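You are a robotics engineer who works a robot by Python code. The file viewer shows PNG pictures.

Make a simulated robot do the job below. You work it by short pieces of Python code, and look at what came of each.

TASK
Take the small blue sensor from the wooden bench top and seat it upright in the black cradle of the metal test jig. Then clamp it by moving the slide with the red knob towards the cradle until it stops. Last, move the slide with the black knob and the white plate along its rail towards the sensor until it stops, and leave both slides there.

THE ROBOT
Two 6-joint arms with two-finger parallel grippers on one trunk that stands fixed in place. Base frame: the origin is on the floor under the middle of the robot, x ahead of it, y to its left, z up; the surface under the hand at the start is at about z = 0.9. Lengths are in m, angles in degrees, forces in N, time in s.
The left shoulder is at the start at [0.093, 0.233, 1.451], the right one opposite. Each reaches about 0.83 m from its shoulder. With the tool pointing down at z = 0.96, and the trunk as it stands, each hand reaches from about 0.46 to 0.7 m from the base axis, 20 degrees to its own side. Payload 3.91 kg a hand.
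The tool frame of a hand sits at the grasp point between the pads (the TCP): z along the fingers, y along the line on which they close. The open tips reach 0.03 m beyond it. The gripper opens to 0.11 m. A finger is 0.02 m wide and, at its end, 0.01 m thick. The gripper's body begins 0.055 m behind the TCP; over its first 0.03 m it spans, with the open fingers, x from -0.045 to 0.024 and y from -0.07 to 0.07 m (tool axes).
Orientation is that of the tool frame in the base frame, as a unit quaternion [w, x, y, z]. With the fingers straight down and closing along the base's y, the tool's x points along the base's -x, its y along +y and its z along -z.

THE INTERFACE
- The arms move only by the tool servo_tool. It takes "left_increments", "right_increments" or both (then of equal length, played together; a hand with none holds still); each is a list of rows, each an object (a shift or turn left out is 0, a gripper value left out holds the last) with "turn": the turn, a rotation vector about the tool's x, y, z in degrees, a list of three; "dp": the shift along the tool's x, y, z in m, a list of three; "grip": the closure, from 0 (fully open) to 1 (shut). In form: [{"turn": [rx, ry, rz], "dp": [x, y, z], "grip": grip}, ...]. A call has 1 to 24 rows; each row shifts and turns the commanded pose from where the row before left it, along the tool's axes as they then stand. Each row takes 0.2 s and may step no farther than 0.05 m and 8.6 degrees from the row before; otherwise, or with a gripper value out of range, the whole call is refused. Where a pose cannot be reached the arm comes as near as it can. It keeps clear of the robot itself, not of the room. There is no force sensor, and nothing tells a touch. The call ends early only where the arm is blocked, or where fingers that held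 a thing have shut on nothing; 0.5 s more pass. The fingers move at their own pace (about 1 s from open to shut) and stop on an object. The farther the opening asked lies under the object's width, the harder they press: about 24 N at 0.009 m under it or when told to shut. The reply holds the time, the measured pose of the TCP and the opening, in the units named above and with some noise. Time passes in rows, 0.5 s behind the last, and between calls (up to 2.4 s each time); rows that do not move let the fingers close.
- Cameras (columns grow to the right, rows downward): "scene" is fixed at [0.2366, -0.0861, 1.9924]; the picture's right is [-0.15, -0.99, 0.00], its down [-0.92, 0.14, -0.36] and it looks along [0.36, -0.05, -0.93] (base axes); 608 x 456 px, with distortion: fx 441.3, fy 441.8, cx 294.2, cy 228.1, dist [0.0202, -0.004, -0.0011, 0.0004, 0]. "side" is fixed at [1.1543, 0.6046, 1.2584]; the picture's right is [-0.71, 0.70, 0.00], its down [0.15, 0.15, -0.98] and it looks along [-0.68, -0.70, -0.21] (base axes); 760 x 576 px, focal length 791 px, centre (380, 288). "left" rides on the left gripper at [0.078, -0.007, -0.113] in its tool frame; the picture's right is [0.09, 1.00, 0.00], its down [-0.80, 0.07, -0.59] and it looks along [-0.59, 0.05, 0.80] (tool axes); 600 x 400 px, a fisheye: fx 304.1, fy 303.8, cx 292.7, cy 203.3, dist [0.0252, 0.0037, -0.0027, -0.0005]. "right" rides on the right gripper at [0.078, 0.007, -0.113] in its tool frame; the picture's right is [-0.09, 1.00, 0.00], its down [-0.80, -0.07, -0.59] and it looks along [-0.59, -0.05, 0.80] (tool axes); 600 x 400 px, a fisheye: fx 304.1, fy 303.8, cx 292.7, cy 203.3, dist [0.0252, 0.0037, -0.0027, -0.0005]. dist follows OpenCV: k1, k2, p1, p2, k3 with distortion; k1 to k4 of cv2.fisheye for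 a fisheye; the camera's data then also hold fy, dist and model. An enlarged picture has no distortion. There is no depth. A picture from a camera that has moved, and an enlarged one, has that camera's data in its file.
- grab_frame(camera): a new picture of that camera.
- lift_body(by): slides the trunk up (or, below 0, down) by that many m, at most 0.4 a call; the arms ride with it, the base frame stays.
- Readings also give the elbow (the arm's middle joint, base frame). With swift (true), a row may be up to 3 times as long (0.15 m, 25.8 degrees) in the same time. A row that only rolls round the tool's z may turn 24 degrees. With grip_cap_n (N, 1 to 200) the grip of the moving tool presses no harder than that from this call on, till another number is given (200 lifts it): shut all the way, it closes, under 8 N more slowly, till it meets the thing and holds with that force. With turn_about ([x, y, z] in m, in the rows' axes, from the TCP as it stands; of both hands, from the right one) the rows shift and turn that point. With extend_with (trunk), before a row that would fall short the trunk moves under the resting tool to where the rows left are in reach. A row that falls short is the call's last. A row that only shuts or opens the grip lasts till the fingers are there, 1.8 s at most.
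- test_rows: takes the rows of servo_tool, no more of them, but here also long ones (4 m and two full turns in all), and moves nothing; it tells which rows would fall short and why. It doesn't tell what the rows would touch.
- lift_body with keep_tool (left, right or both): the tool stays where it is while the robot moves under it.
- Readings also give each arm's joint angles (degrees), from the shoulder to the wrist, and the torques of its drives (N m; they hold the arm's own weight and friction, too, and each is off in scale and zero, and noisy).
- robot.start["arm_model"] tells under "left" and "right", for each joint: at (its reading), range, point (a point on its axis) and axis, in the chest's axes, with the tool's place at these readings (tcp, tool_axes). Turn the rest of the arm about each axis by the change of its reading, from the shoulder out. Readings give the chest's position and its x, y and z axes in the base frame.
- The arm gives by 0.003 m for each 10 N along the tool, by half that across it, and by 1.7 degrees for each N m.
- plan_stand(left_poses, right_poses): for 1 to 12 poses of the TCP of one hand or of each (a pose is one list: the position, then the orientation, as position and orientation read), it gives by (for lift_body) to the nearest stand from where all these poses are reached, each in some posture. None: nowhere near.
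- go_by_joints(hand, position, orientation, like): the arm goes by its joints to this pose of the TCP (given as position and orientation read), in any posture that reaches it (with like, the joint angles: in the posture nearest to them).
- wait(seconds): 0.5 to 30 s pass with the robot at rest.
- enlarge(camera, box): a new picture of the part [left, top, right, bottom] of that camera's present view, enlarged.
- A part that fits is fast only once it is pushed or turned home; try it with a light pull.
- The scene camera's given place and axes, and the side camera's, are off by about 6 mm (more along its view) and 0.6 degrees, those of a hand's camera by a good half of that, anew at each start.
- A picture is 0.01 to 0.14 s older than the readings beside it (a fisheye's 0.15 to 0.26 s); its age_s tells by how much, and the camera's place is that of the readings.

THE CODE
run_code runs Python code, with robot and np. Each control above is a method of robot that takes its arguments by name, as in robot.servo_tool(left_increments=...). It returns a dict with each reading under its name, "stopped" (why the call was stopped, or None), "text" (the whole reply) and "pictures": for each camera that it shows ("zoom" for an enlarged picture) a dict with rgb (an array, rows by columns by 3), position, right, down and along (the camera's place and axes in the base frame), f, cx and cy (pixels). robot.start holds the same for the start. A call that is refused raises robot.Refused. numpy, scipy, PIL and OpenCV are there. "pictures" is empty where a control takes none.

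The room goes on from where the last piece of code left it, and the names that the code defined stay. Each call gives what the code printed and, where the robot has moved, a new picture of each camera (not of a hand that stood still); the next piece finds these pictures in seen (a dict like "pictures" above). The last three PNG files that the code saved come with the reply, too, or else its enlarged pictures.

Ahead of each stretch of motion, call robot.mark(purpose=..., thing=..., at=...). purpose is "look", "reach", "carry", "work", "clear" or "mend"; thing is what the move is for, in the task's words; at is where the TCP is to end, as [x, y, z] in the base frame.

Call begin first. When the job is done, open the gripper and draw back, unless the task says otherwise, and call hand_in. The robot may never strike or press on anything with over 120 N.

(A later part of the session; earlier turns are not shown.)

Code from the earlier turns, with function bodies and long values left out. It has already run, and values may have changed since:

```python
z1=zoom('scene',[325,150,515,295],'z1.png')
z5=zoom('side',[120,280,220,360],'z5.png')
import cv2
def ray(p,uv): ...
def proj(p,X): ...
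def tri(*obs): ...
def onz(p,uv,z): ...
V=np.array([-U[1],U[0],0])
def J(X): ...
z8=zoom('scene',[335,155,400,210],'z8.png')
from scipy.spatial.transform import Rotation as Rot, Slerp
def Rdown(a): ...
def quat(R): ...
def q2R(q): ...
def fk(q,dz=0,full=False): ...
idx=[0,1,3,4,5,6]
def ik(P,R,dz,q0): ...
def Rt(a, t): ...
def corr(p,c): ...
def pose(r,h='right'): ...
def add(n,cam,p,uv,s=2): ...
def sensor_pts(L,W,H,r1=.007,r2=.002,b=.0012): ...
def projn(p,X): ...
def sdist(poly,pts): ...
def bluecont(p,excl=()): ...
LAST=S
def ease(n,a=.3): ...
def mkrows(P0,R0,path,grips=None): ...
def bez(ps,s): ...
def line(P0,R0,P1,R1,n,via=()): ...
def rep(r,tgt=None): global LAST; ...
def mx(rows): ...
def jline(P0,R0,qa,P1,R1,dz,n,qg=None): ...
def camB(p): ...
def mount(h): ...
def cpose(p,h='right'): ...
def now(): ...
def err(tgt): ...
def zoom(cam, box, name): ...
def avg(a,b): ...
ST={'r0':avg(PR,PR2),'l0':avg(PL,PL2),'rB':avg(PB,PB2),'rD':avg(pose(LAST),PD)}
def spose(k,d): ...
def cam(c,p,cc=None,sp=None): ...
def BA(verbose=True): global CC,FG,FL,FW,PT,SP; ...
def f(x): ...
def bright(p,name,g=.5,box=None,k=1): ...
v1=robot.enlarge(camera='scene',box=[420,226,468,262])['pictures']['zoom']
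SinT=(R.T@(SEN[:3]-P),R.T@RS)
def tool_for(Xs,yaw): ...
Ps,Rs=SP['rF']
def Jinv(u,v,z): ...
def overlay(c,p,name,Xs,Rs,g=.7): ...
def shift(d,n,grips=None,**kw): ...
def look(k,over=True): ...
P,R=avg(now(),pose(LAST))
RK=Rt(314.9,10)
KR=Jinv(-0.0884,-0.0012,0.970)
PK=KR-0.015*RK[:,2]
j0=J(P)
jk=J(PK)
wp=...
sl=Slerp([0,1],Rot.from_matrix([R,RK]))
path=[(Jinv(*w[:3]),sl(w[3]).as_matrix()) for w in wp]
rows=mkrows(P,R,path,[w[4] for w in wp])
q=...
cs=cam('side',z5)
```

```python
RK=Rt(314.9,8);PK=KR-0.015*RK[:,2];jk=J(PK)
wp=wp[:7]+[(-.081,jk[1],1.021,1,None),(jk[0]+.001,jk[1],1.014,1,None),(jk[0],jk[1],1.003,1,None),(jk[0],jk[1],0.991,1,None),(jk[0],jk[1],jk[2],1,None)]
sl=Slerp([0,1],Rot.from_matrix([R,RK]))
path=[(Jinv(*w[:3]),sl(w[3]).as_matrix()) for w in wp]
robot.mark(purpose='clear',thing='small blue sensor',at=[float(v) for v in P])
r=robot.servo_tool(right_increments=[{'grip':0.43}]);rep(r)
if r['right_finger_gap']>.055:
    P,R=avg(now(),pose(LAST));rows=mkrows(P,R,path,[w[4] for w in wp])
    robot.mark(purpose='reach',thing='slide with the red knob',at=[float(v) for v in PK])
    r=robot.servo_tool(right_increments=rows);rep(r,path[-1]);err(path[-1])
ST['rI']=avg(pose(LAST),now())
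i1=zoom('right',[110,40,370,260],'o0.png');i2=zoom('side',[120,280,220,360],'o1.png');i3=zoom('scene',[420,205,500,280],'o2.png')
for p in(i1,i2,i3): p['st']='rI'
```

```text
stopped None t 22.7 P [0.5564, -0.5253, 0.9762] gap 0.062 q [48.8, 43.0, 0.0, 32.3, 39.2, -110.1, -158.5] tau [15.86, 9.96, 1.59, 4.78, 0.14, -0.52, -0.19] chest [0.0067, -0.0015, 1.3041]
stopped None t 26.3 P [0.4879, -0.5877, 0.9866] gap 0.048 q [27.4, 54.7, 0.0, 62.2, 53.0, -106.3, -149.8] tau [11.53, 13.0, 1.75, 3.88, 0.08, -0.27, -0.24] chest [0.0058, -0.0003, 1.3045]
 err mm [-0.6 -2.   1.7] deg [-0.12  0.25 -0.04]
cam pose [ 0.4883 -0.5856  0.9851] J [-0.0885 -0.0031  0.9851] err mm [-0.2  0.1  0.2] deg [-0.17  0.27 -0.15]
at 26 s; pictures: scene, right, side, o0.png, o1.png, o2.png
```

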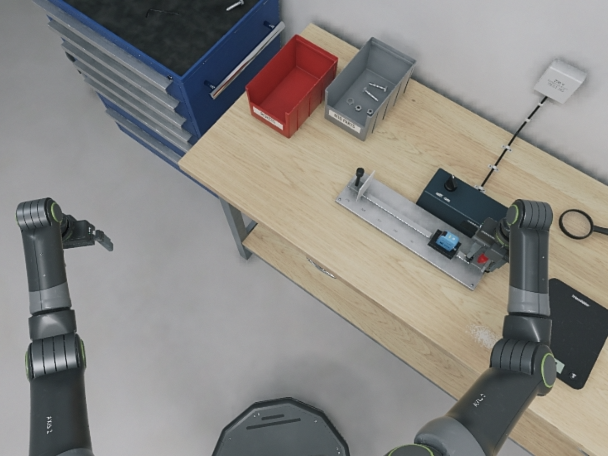

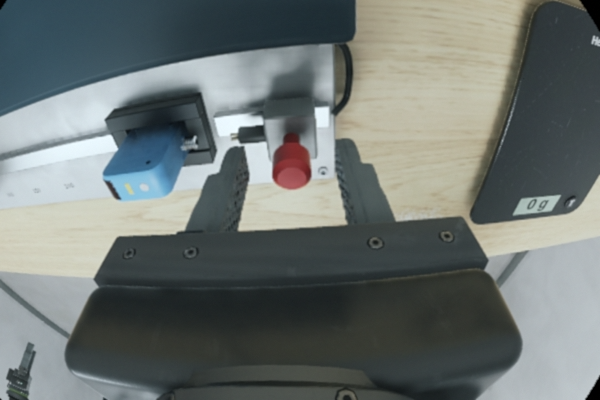

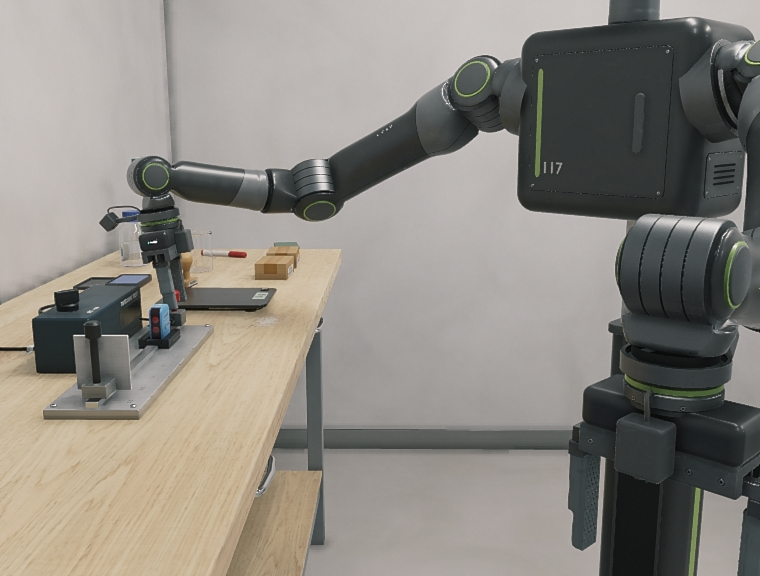

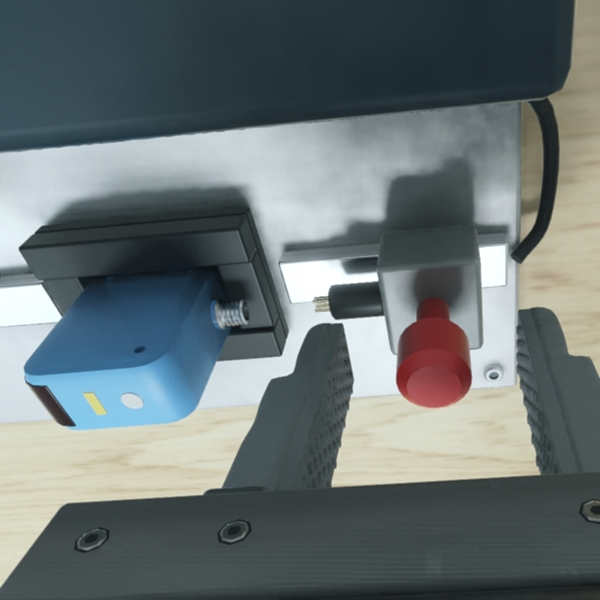

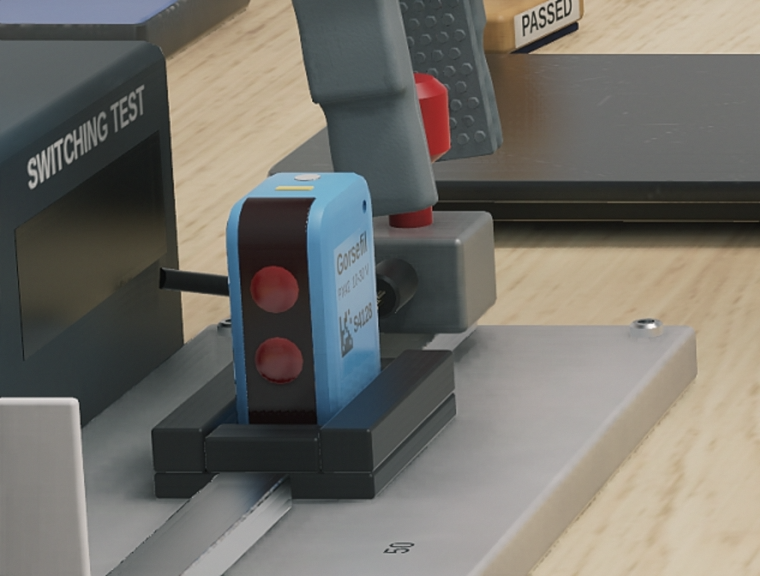

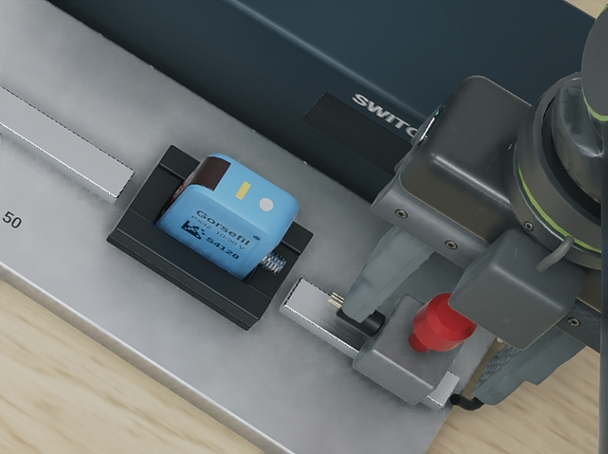

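```python
c=cam('right',i1)
js=[J(onz(c,uv,.936)) for uv in((245,313),(314,304),(330,302))];print(js)
gap=js[0][0]-js[2][0];print(gap)
robot.mark(purpose='reach',thing='slide with the red knob',at=[float(v) for v in PK])
r=robot.servo_tool(right_increments=[{'grip':1.0}],grip_cap_n=22);rep(r);PK0=now();print(J(PK0[0]))
UA=np.array([np.cos(np.radians(44.85)),np.sin(np.radians(44.85)),0])
d=min(gap,.027)
robot.mark(purpose='work',thing='slide with the red knob',at=[float(v) for v in PK+UA*(d+.002)])
shift(UA*d,7)
k1=zoom('right',[170,70,330,210],'o0.png');k2=zoom('side',[120,280,220,360],'o1.png');k3=zoom('scene',[420,205,500,280],'o2.png')
```

```text
[array([-0.0307, -0.0034,  0.936 ]), array([-0.053 , -0.0045,  0.936 ]), array([-0.0581, -0.0047,  0.936 ])]
0.02743982463157843
stopped None t 27.8 P [0.4882, -0.5875, 0.9865] gap 0.0193 q [27.2, 54.8, 0.0, 62.6, 53.4, -106.1, -149.6] tau [10.72, 13.93, 1.77, 4.39, 0.23, -0.71, -0.25] chest [0.0063, -0.0008, 1.3045]
[-0.0885 -0.0033  0.9852]
stopped None t 29.5 P [0.5048, -0.5699, 0.9857] gap 0.0193 q [29.9, 52.1, 0.0, 62.0, 50.3, -107.3, -148.5] tau [12.85, 11.52, 1.42, 4.37, 0.65, -0.54, -0.28] chest [0.0052, -0.0027, 1.3039]
 err mm [-2.7 -2.3 -0.1] deg [-0.05  0.02  0.07]
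cam pose [ 0.5052 -0.5699  0.9858] J [-0.0654 -0.0039  0.9858] err mm [-2.2 -2.2 -0.1] deg [-0.04  0.12 -0.02]
at 29 s; pictures: scene, right, side, o0.png, o1.png, o2.png
```

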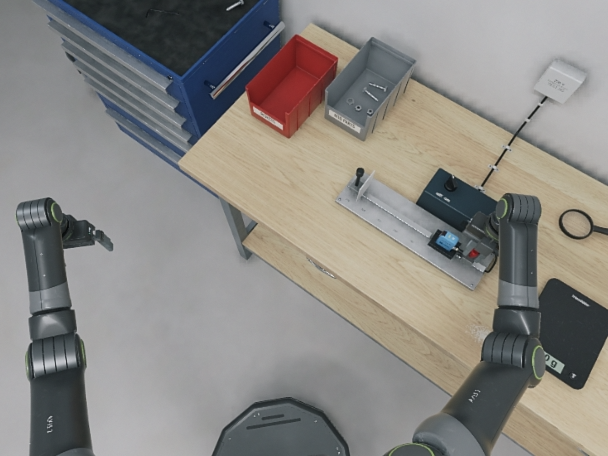

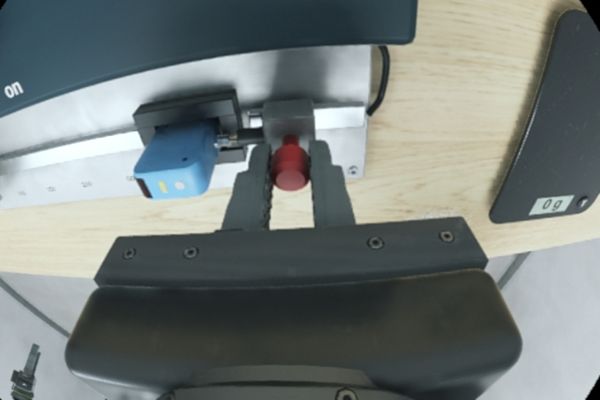

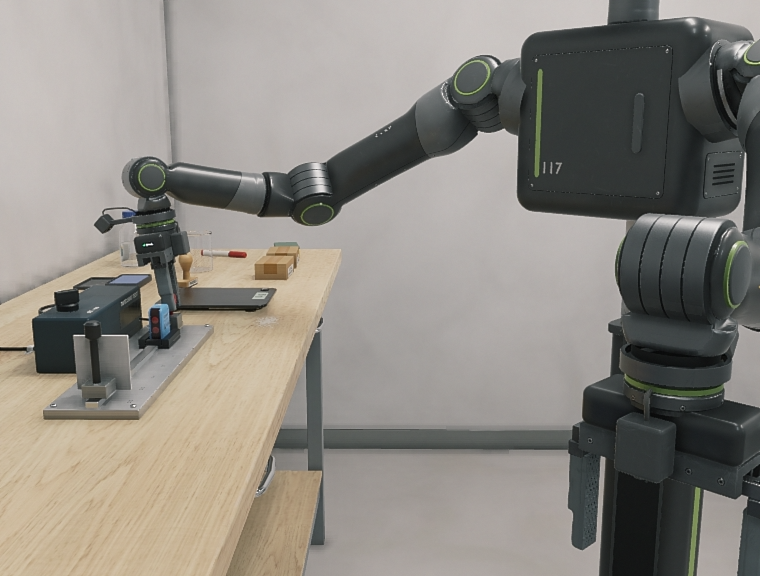

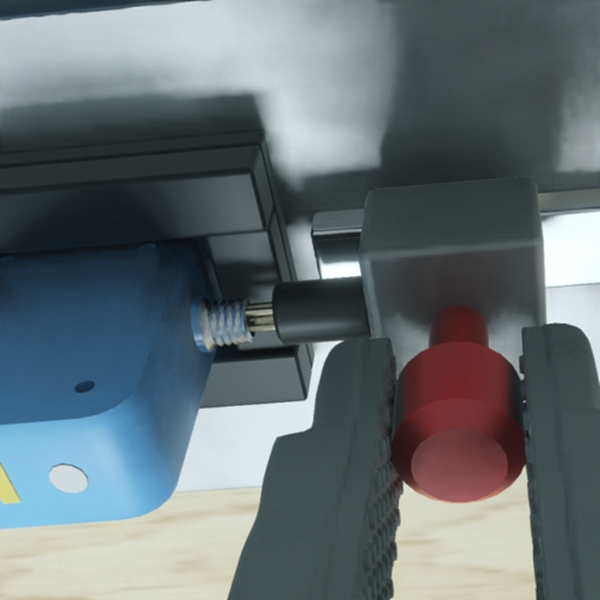

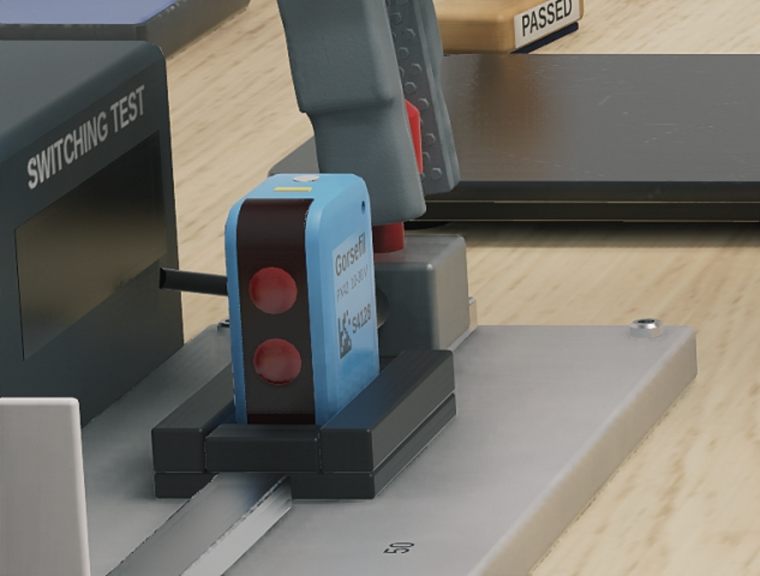

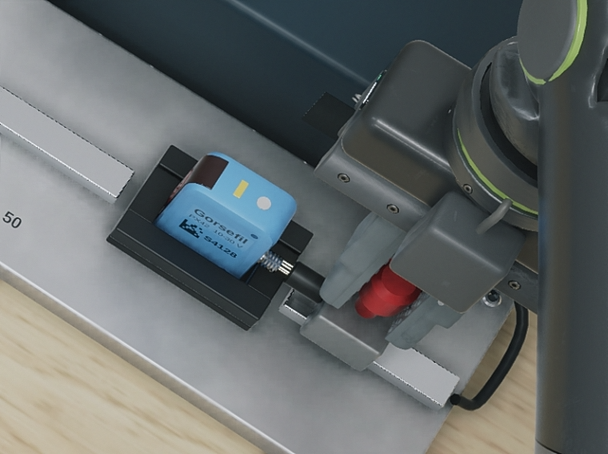

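```python
def jac(q,dz=-.14):
    q=np.array(q,float);p0,r0=fk(q,dz);p0=p0+.015*r0[:,2];Jm=[]
    for i in idx:
        qq=q.copy();qq[i]+=.01;p,r_=fk(qq,dz);Jm.append((p+.015*r_[:,2]-p0)/np.radians(.01))
    return np.array(Jm)
print('torque per N along U',jac(LAST['right_joint angles'])@UA)
shift(UA*.004,3)
l1=zoom('right',[170,70,330,210],'o0.png');l2=zoom('side',[120,280,220,360],'o1.png');l3=zoom('scene',[420,205,500,280],'o2.png')
```

```text
torque per N along U [ 0.3703 -0.4278  0.2     0.167   0.1068  0.    ]
stopped None t 30.2 P [0.5066, -0.5682, 0.9854] gap 0.0193 q [30.3, 51.8, 0.0, 61.8, 49.9, -107.4, -148.5] tau [14.39, 9.31, 1.48, 5.52, 1.24, -0.12, -0.16] chest [0.0048, -0.0019, 1.3037]
 err mm [-1.2 -1.1 -0.3] deg [-0.   -0.05  0.05]
cam pose [ 0.5071 -0.5676  0.9851] J [-0.0624 -0.0036  0.9851] err mm [-0.7 -0.6 -0.6] deg [ 0.01 -0.09 -0.09]
at 30 s; pictures: scene, side, o0.png, o1.png, o2.png
```

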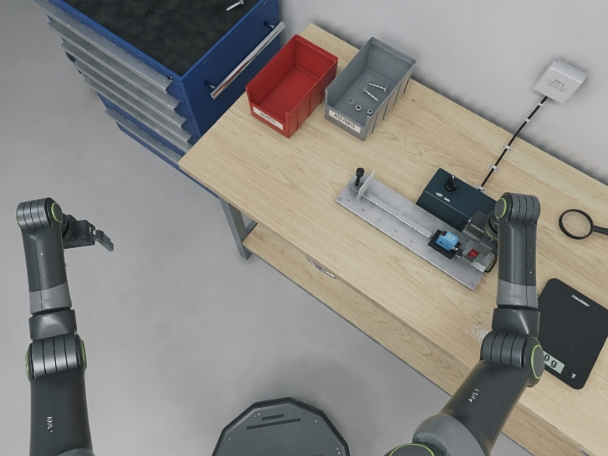

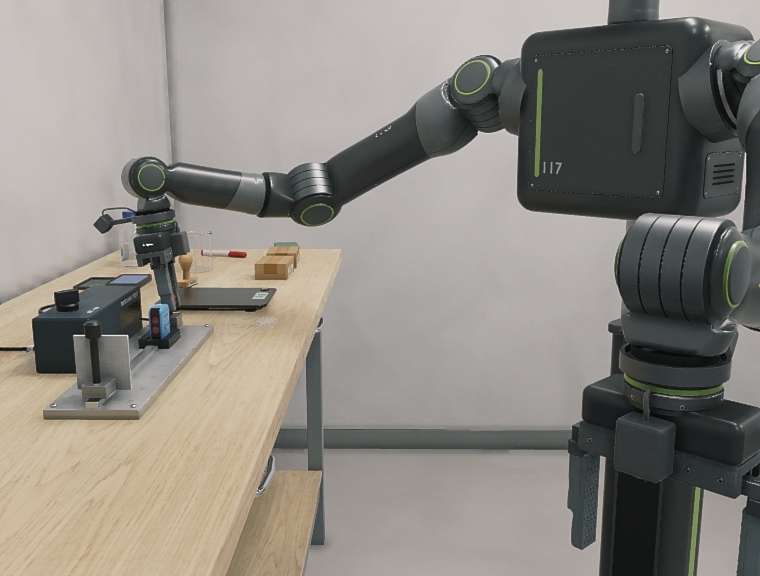

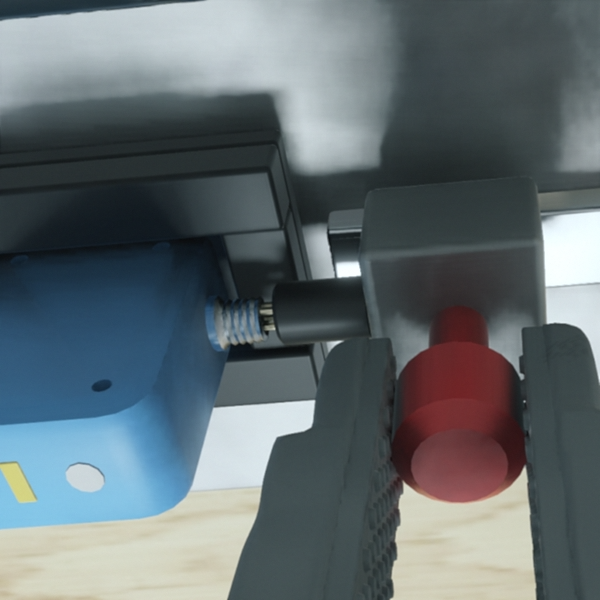

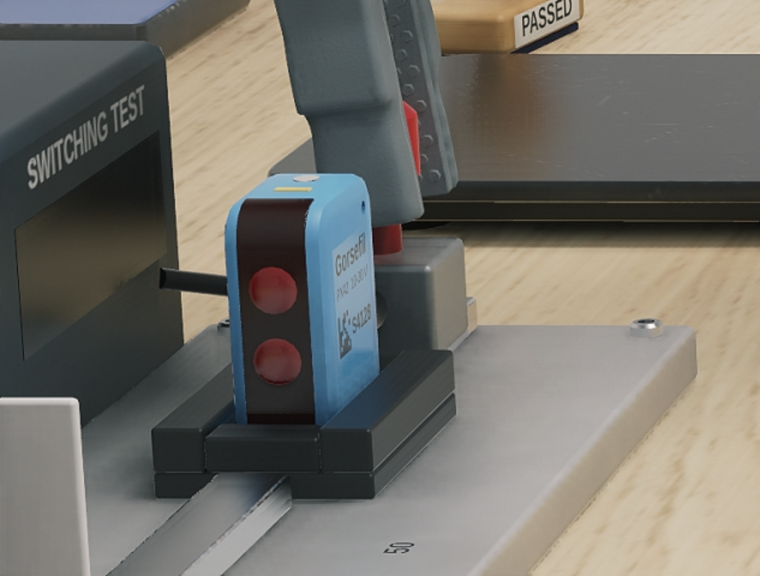

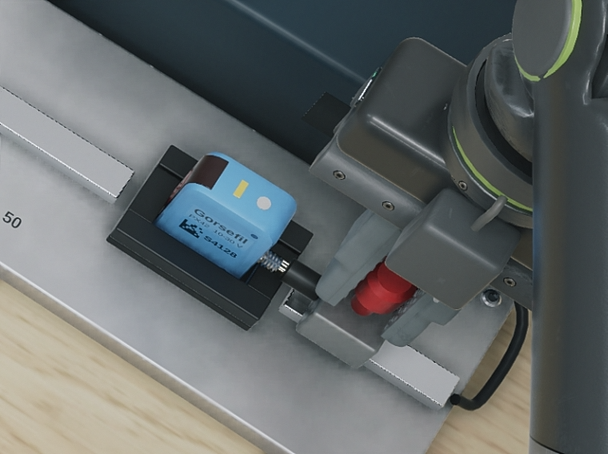

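```python
shift(UA*.004,3)
m1=zoom('right',[170,70,330,210],'o0.png');m2=zoom('side',[120,280,220,360],'o1.png');m3=zoom('scene',[420,205,500,280],'o2.png')
def track(a,b,box,m=30):
    l,t,r_,bt=box;A=a['rgb'][t:bt,l:r_];l2_,t2=max(0,l-m),max(0,t-m);B=b['rgb'][t2:bt+m,l2_:r_+m]
    c=cv2.matchTemplate(B,A,cv2.TM_CCOEFF_NORMED);y,x=np.unravel_index(c.argmax(),c.shape)
    sub=lambda a,b,c:(a-c)/(2*(a-2*b+c))
    return round(x+l2_-l+sub(*c[y,x-1:x+2]),1),round(y+t2-t+sub(*c[y-1:y+2,x]),1),round(float(c.max()),2)
print(track(k1,l1,(200,120,290,240)),track(l1,m1,(215,120,305,240)))
```

```text
stopped None t 31.0 P [0.5066, -0.5682, 0.9854] gap 0.0194 q [30.6, 51.4, 0.0, 61.6, 49.3, -107.7, -148.4] tau [16.44, 6.3, 1.65, 7.38, 2.49, 0.45, -0.14] chest [0.004, -0.0032, 1.3039]
 err mm [-3.1 -3.1  0.1] deg [-0.18  0.22 -0.02]
cam pose [ 0.5072 -0.5676  0.9851] J [-0.0623 -0.0037  0.9851] err mm [-2.5 -2.5 -0.2] deg [-0.13  0.17 -0.16]
(np.float64(16.7), np.float64(-1.4), 0.99) (np.float64(-0.3), np.float64(0.4), 1.0)
at 31 s; pictures: scene, side, o0.png, o1.png, o2.png
```

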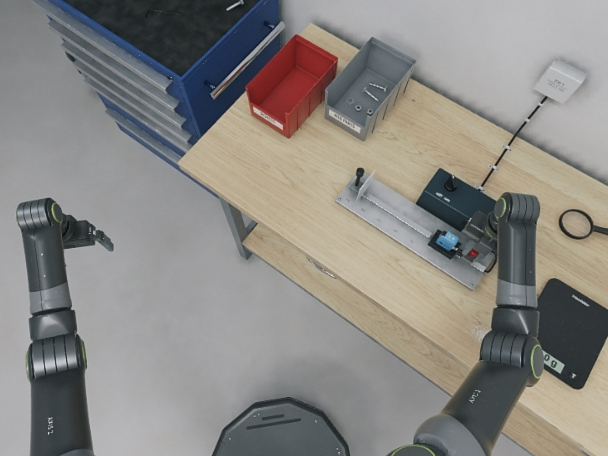

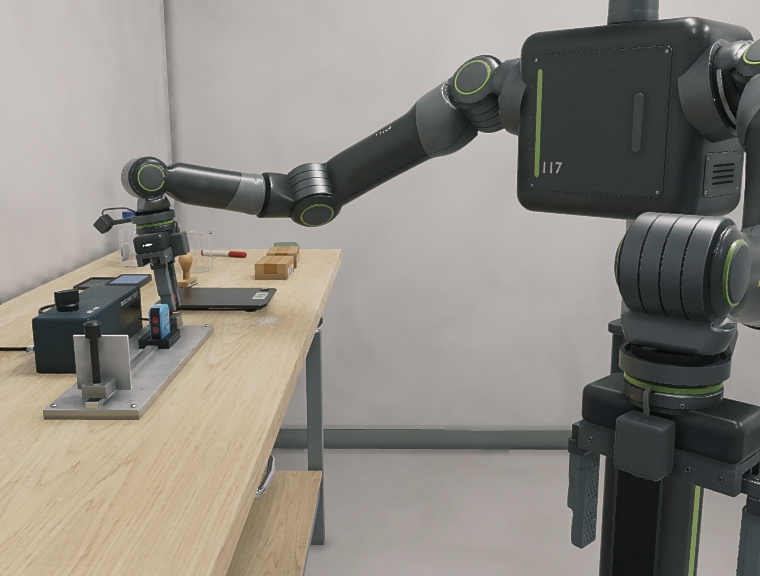

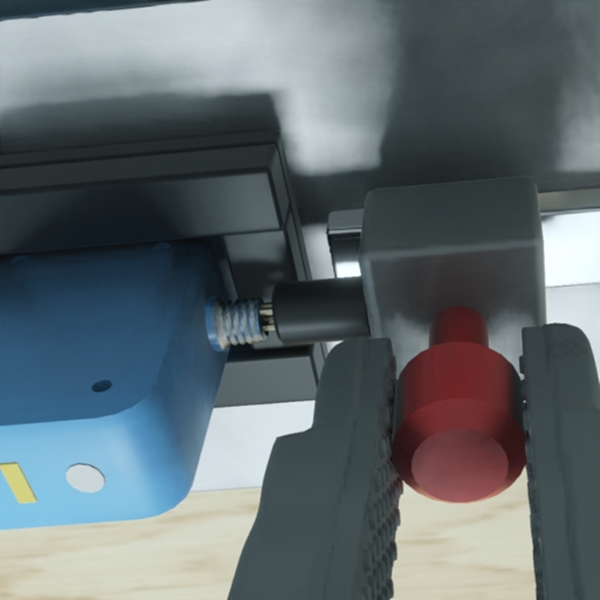

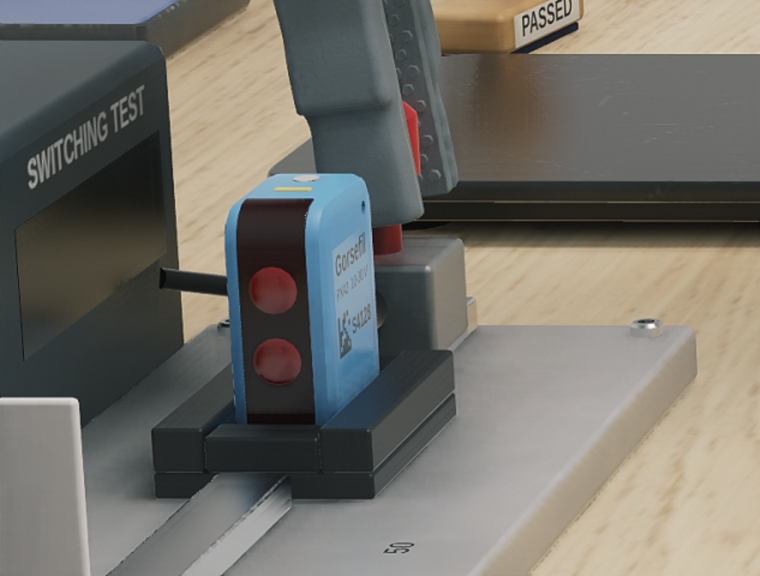

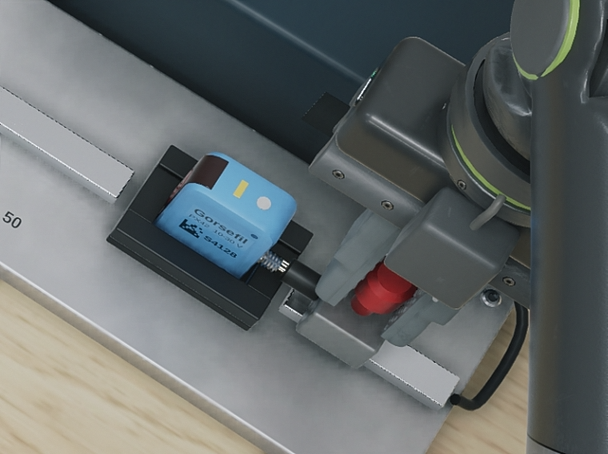

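```python
P,R=avg(now(),pose(LAST))
robot.mark(purpose='clear',thing='slide with the red knob',at=[float(v) for v in P+[0,0,.04]])
r=robot.servo_tool(right_increments=[{'grip':0.68}]);rep(r);P,R=err((P,R));P,R=avg((P,R),pose(LAST))
n1=zoom('right',[170,70,330,210],'o0.png');n3=zoom('scene',[420,205,500,280],'o2.png')
RB=Rt(224.9,15);KB=Jinv(0.2744,-0.0024,1.008);PKB=KB-0.016*RB[:,2];jb=J(PKB);print(jb,J(PKB+.03*RB[:,2]))
j0=J(P)
pts=[(j0[0]+(-.0615-j0[0])*.6,j0[1],j0[2]+.001),(-.0615,j0[1],j0[2]+.010),(-.0615,j0[1],j0[2]+.025),(-.060,j0[1],1.024)]
path=[(Jinv(*p),R) for p in pts];sl=Slerp([0,1],Rot.from_matrix([R,RB]))
ss=np.cumsum([.5,.8,1,1,1,1,1,1,1,1,1,.9,.7,.5,.3]);ss/=ss[-1]
for s in ss: path.append((Jinv(*bez([pts[-1],(0.04,-.003,1.04),(.15,-.003,1.045),(jb[0]-.003,jb[1],1.039)],s)),sl(min(1,s*1.04)).as_matrix()))
path+=[(PKB+[0,0,.007],RB),(PKB,RB)]
q=np.array(LAST['right_joint angles'])
for p,r_ in path:
    q,e=ik(p,r_,-.14,q);print(J(p+.03*r_[:,2]),q.round(0),round(e,1))
rows=mkrows(P,R,path,[None]*6+[0.52]*(len(path)-6));print(mx(rows),len(rows))
print(robot.test_rows(right_increments=rows)['text'])
```

```text
stopped None t 32.3 P [0.5118, -0.5632, 0.985] gap 0.0353 q [30.9, 51.1, 0.0, 61.5, 49.5, -107.6, -148.3] tau [11.62, 11.91, 1.34, 4.23, 0.24, -0.29, -0.21] chest [0.006, -0.0017, 1.3039]
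cam pose [ 0.5118 -0.5616  0.9856] J [-0.0548 -0.0027  0.9856] err mm [4.9 6.3 0.3] deg [ 0.24 -0.   -0.01]
[ 0.2703 -0.0024  1.0235] [ 0.278  -0.0024  0.9945]
[-0.0591  0.001   0.9566] [  32.   51.    0.   59.   49. -107. -150.] 0.0
[-0.0615  0.001   0.9656] [  32.   52.    0.   60.   49. -108. -149.] 0.0
[-0.0615  0.001   0.9806] [  32.   53.    0.   62.   50. -110. -148.] 0.0
[-0.06    0.001   0.9943] [  33.   53.    0.   62.   51. -111. -148.] 0.0
[-0.0478  0.0011  0.9962] [  34.   52.    0.   62.   51. -112. -143.] 0.0
[-0.028   0.0013  0.9989] [  36.   51.    0.   61.   50. -112. -137.] 0.0
[-0.0029  0.0014  1.002 ] [  39.   49.    0.   60.   49. -112. -128.] 0.0
[0.0226 0.0013 1.0047] [  41.   47.    0.   59.   48. -111. -120.] 0.0
[0.0483 0.0012 1.007 ] [  43.   44.    0.   58.   47. -110. -112.] 0.0
[0.0744 0.001  1.0088] [  45.   42.    0.   56.   46. -109. -104.] 0.0
[0.1008 0.0007 1.0103] [  47.   40.    0.   55.   45. -108.  -96.] 0.0
[0.1274 0.0003 1.0114] [  49.   38.    0.   53.   43. -106.  -88.] 0.0
[ 0.1543 -0.0002  1.012 ] [  52.   35.    0.   51.   41. -104.  -80.] 0.0
[ 0.1814 -0.0007  1.0123] [  54.   33.    0.   48.   39. -101.  -73.] 0.0
[ 0.2087 -0.0013  1.0121] [ 56.  30.   0.  44.  36. -98. -65.] 0.0
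[ 0.2335 -0.0018  1.0116] [ 59.  28.   0.  41.  34. -95. -58.] 0.0
[ 0.2529 -0.0023  1.011 ] [ 61.  27.   0.  37.  32. -92. -53.] 0.0
[ 0.2667 -0.0024  1.0104] [ 63.  25.   0.  33.  31. -89. -52.] 0.0
[ 0.275  -0.0024  1.01  ] [ 65.  25.   0.  29.  30. -87. -52.] 0.0
[ 0.278  -0.0024  1.0015] [ 66.  24.   0.  26.  30. -85. -53.] 0.0
[ 0.278  -0.0024  0.9945] [ 66.  24.   0.  25.  30. -84. -53.] 0.0
(np.float64(0.0268828993750195), np.float64(7.375857931798474)) 21
every row is in reach
at 32 s; pictures: scene, right, side, o0.png, o2.png
```

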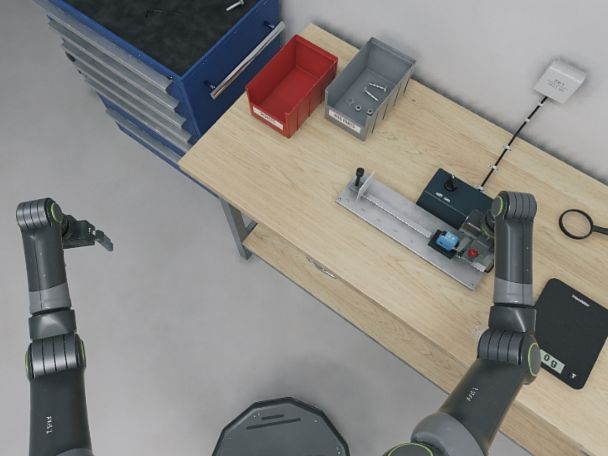

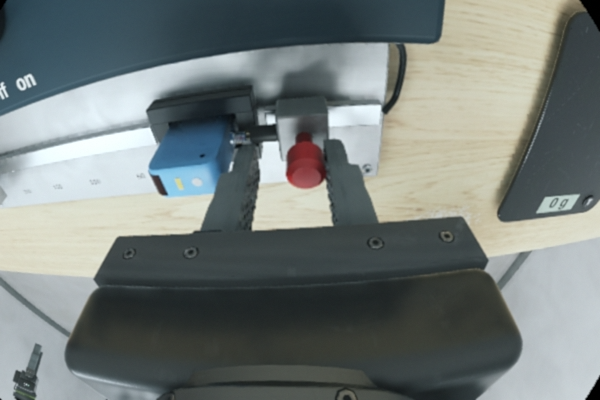

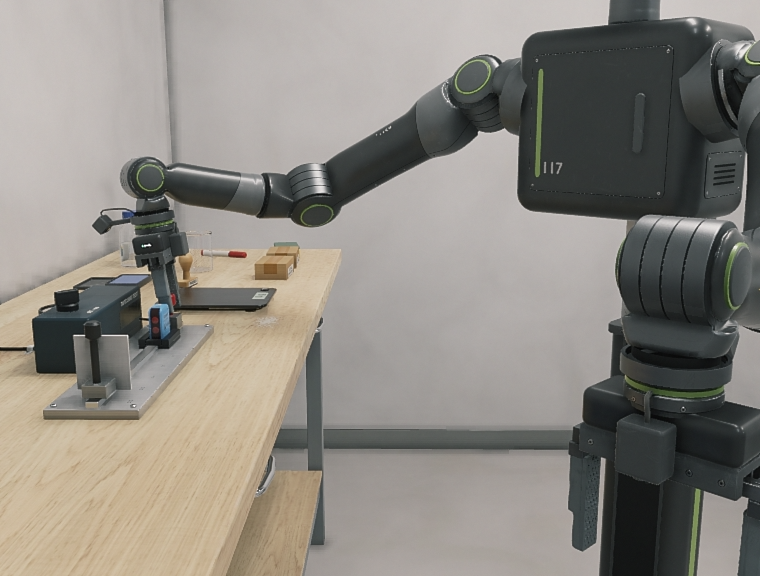

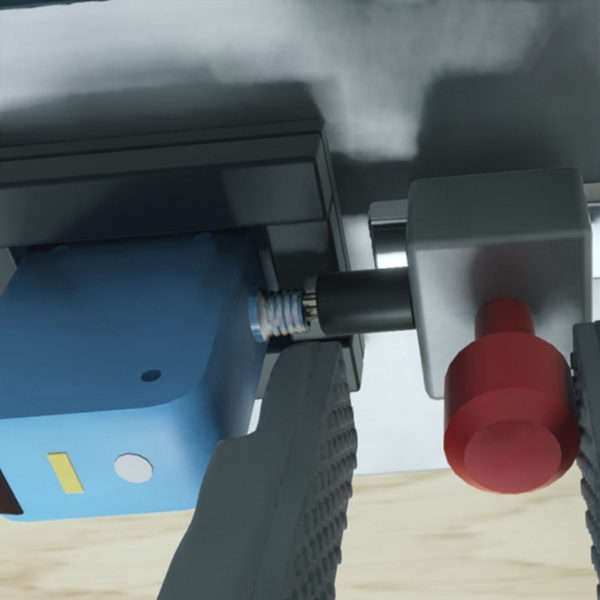

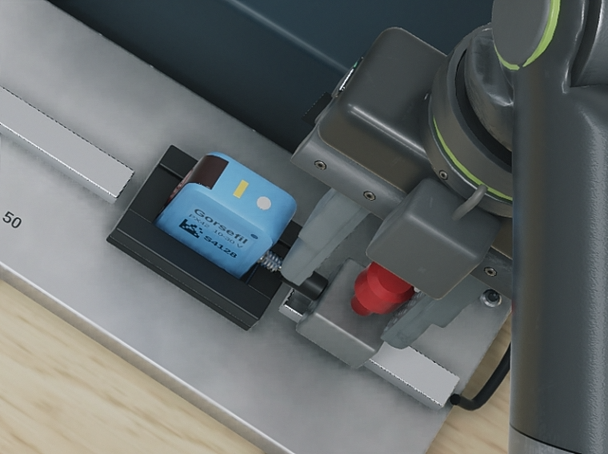

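```python
robot.mark(purpose='reach',thing='slide with the black knob and the white plate',at=[float(v) for v in PKB])
r=robot.servo_tool(right_increments=rows);rep(r,path[-1]);err(path[-1])
ST['rJ']=avg(pose(LAST),now())
j1=zoom('right',[195,40,395,240],'o0.png');j2=zoom('side',[40,280,220,420],'o1.png');j3=zoom('scene',[420,205,500,280],'o2.png')
for p in(j1,j2,j3): p['st']='rJ'
print(proj(cam('right',j1),PT['black']),track(m3,j3,(295,305,365,370),10))
```

```text
stopped None t 37.0 P [0.744, -0.3316, 1.0252] gap 0.0527 q [64.5, 24.1, 0.0, 29.1, 30.3, -86.5, -52.2] tau [19.24, 6.4, 1.55, 6.25, 0.34, -0.2, -0.19] chest [0.0078, 0.0005, 1.3049]
 err mm [ 2.5 -0.1  1.7] deg [ 0.01 -0.06  0.31]
cam pose [ 0.7444 -0.3293  1.0244] J [ 0.2739 -0.0028  1.0244] err mm [2.9 2.2 0.9] deg [-0.08  0.05  0.26]
[295.91  429.774] (np.float64(0.2), np.float64(-0.2), 0.83)
at 37 s; pictures: scene, right, side, o0.png, o1.png, o2.png
```

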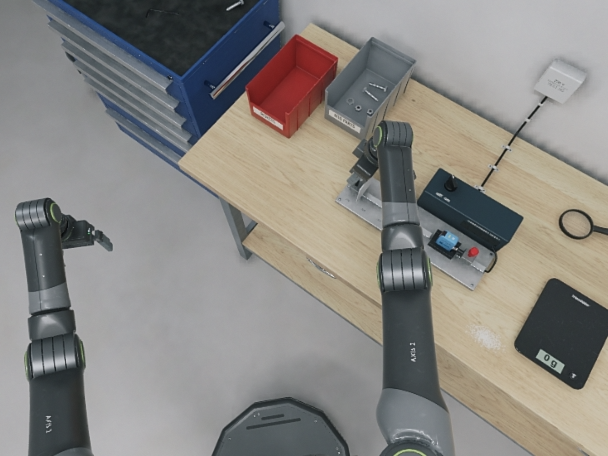

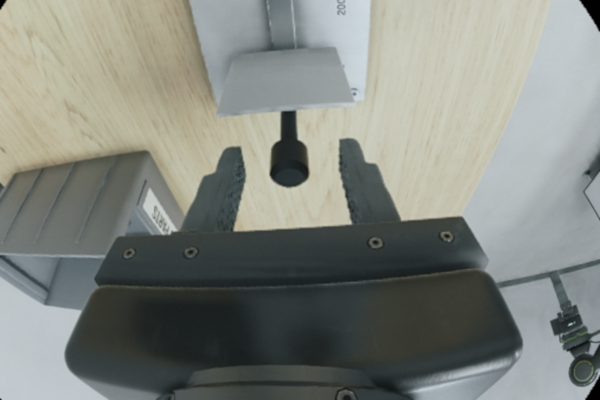

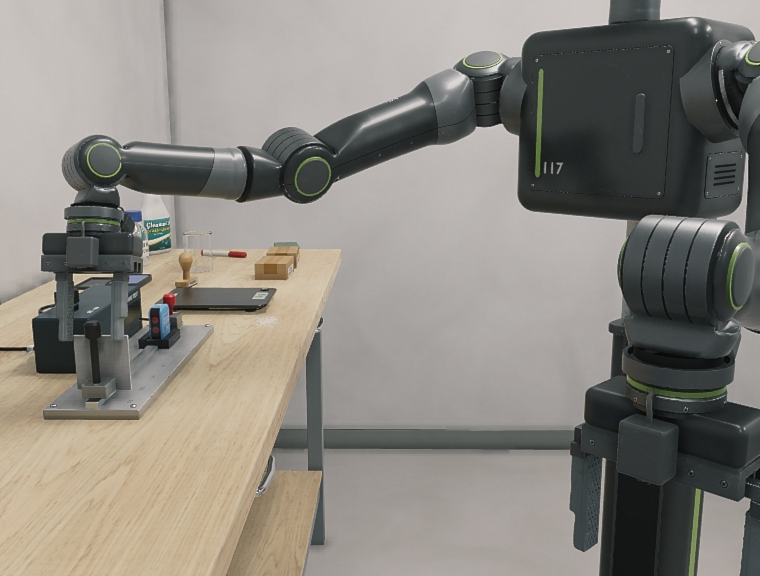

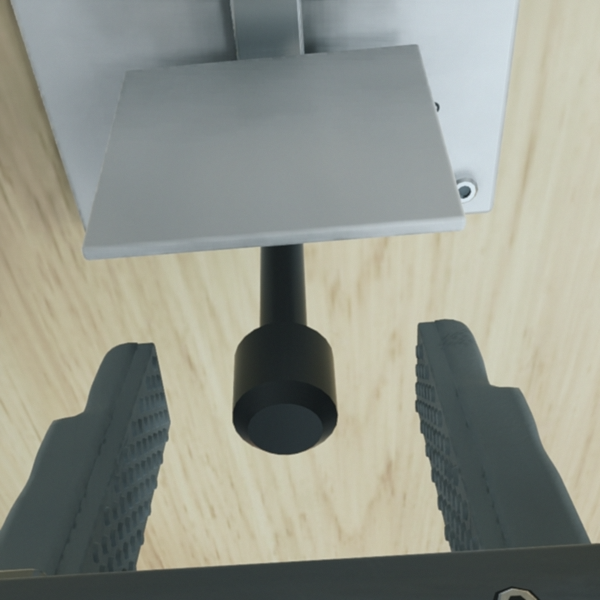

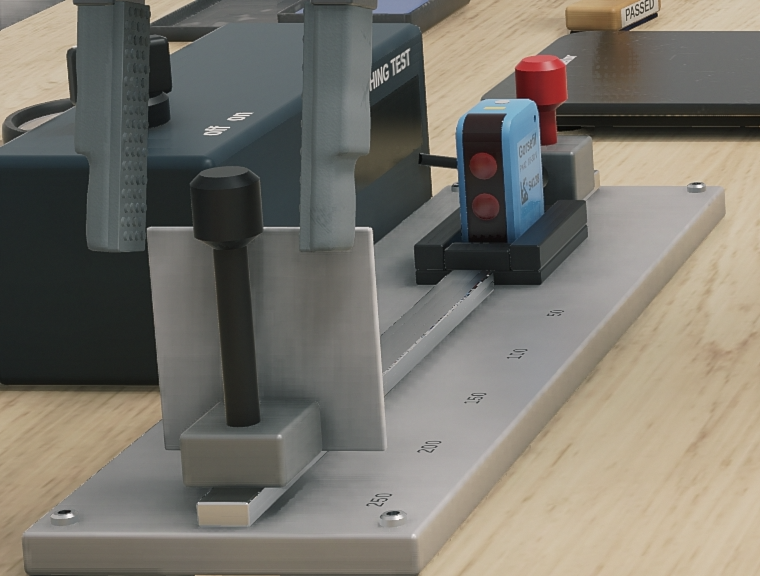

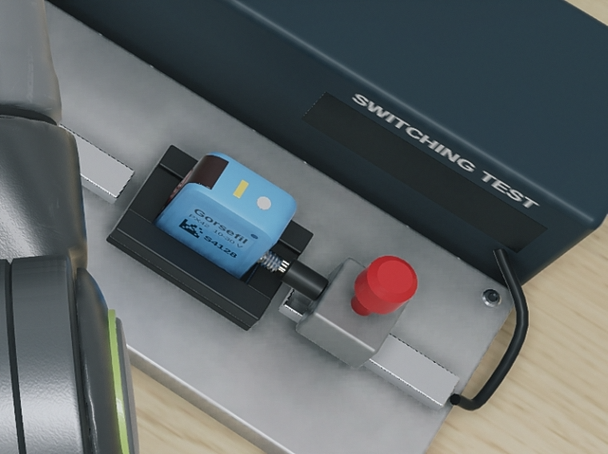

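```python
cs=cam('scene',z1)
print([J(onz(cs,uv,.912)) for uv in((279,286),(79,156))],J(onz(cam('scene',v1),(134,120),.918)),J(onz(cam('scene',z8),(153,237),.918)))
robot.mark(purpose='reach',thing='slide with the black knob and the white plate',at=[float(v) for v in PKB])
r=robot.servo_tool(right_increments=[{'dp':[0,-.0012,0],'grip':1.0},{'grip':1.0},{},{}],grip_cap_n=24);rep(r);PB0=avg(now(),pose(r));print(J(PB0[0]))
P,R=PB0;path=line(P,R,P-UA*.175,R,16);rows=mkrows(P,R,path)
t=robot.test_rows(right_increments=mkrows(P,R,line(P,R,P-UA*.225,R,16)))['text'];print(t)
if t=='every row is in reach' and .015<r['right_finger_gap']<.022:
    robot.mark(purpose='work',thing='slide with the black knob and the white plate',at=[float(v) for v in P-UA*.2])
    r=robot.servo_tool(right_increments=rows);rep(r,path[-1]);err(path[-1])
    a1=zoom('right',[195,10,395,210],'o0.png');a2=zoom('side',[100,270,220,370],'o1.png');a3=zoom('scene',[400,195,500,280],'o2.png')
```

```text
[array([0.0727, 0.0366, 0.912 ]), array([0.2728, 0.0359, 0.912 ])] [ 0.0418 -0.0032  0.918 ] [ 0.2956 -0.0038  0.918 ]
stopped None t 38.1 P [0.7437, -0.331, 1.024] gap 0.0197 q [64.6, 24.1, 0.0, 28.5, 30.3, -86.0, -52.6] tau [21.93, 6.45, 1.29, 6.99, 0.21, 0.7, -0.22] chest [0.0067, -0.0001, 1.304]
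[ 0.2725 -0.0035  1.0244]
every row is in reach
stopped None t 41.6 P [0.6188, -0.4559, 1.0241] gap 0.0197 q [38.9, 41.9, 0.0, 67.2, 49.0, -99.8, -48.2] tau [12.92, 8.53, 1.47, 5.33, 1.17, -1.41, -0.15] chest [0.0072, -0.0018, 1.3046]
 err mm [-1.  -1.8 -0.3] deg [-0.11 -0.33 -0.03]
cam pose [ 0.6198 -0.4552  1.0242] J [ 0.0967 -0.0038  1.0242] err mm [-0.  -1.1 -0.2] deg [-0.08 -0.4   0.  ]
at 42 s; pictures: scene, right, side, o0.png, o1.png, o2.png
```

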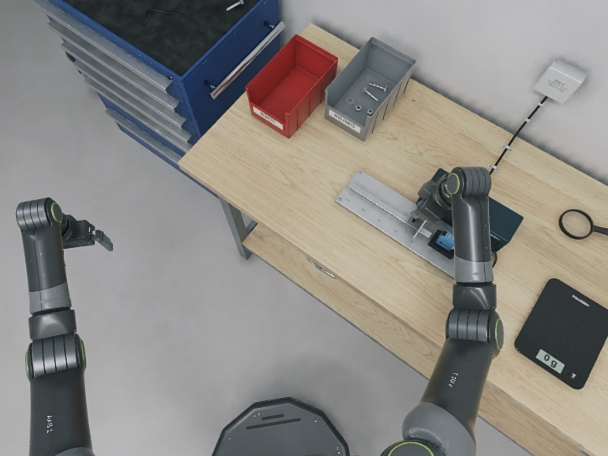

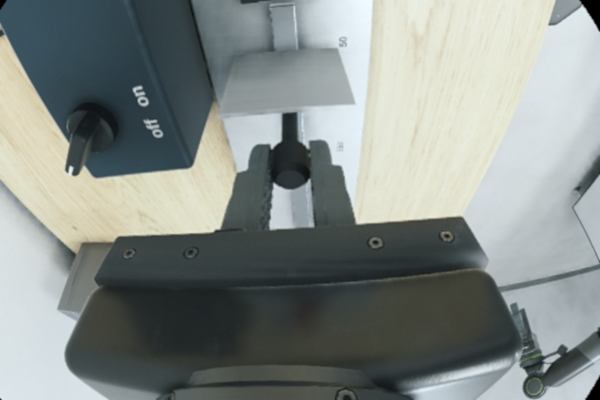

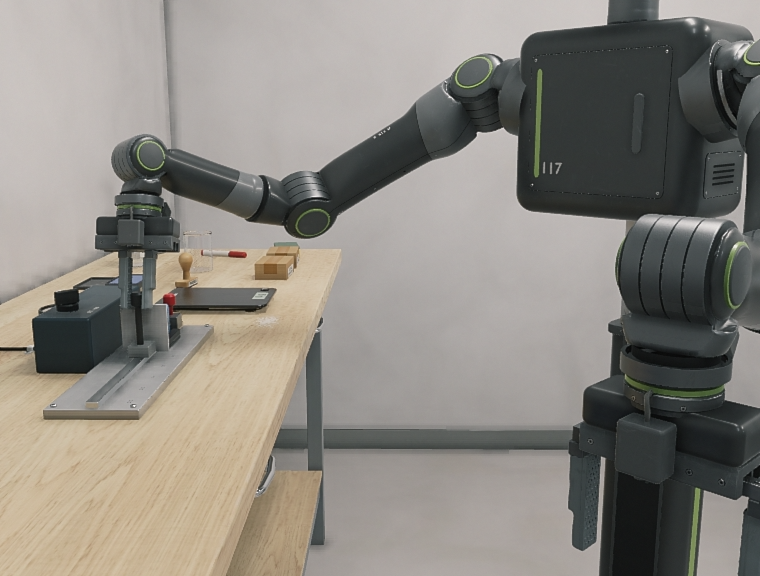

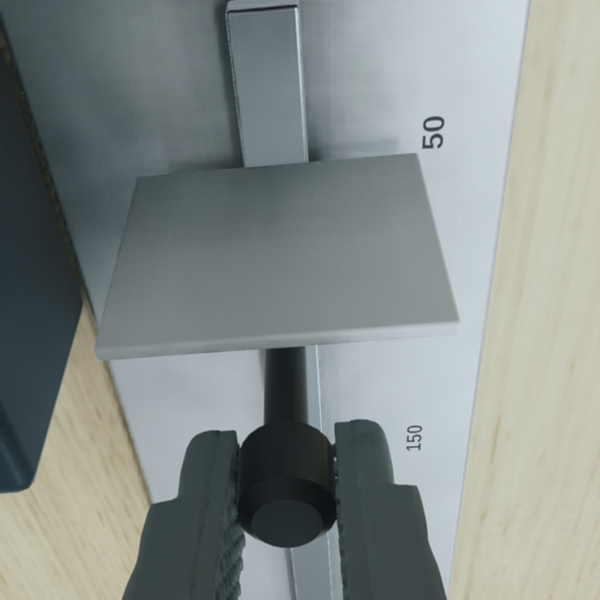

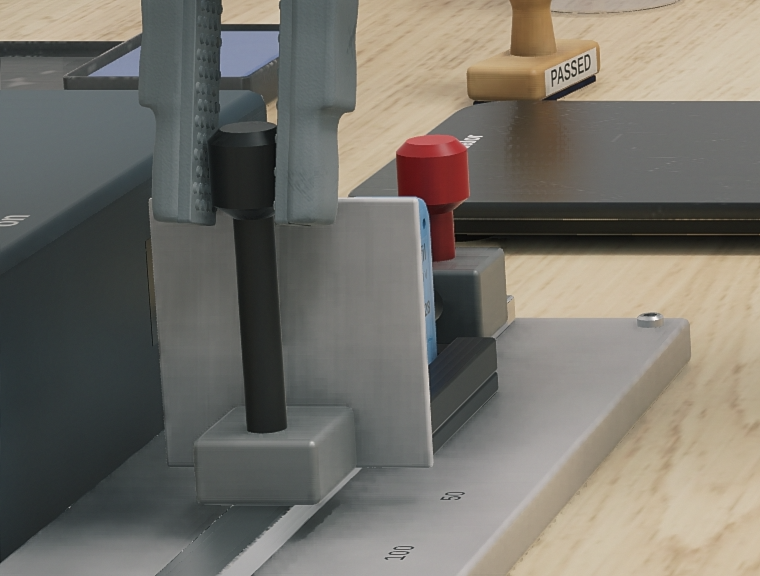

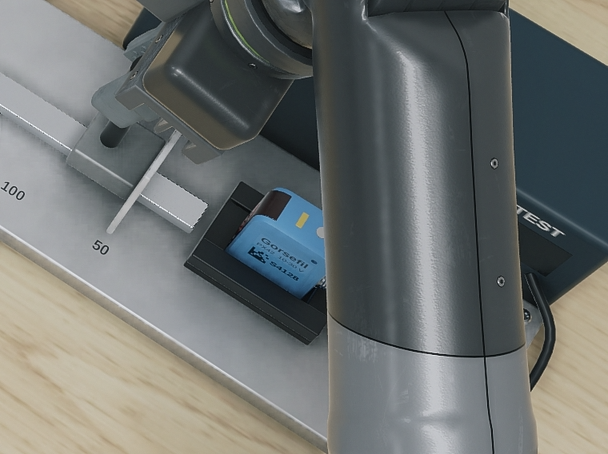

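```python
Jm=jac(LAST['right_joint angles']);print('per N -U',Jm@-UA,'per N +V',Jm@V,'per N z',Jm[:,2])
shift(-UA*.022,6)
b1=zoom('right',[195,10,395,210],'o0.png');b2=zoom('side',[100,270,220,370],'o1.png');b3=zoom('scene',[400,195,500,280],'o2.png')
```

```text
per N -U [-0.3429  0.448  -0.1658 -0.1443 -0.1328 -0.    ] per N +V [-0.1551 -0.3262  0.0409  0.1357 -0.1519 -0.    ] per N z [0.5192 0.2507 0.2432 0.0384 0.0379 0.    ]
stopped None t 43.3 P [0.6094, -0.4655, 1.025] gap 0.0198 q [36.3, 44.6, 0.0, 69.6, 52.8, -98.9, -47.9] tau [6.5, 15.1, 1.72, 2.42, -1.21, -4.0, -0.25] chest [0.0124, 0.0004, 1.3035]
 err mm [5.7 5.6 0.8] deg [ 0.75 -0.66  0.19]
cam pose [ 0.6089 -0.4641  1.0244] J [ 0.0827 -0.0025  1.0244] err mm [5.3 6.9 0.2] deg [ 0.68 -0.64  0.06]
at 43 s; pictures: scene, right, side, o0.png, o1.png, o2.png
```

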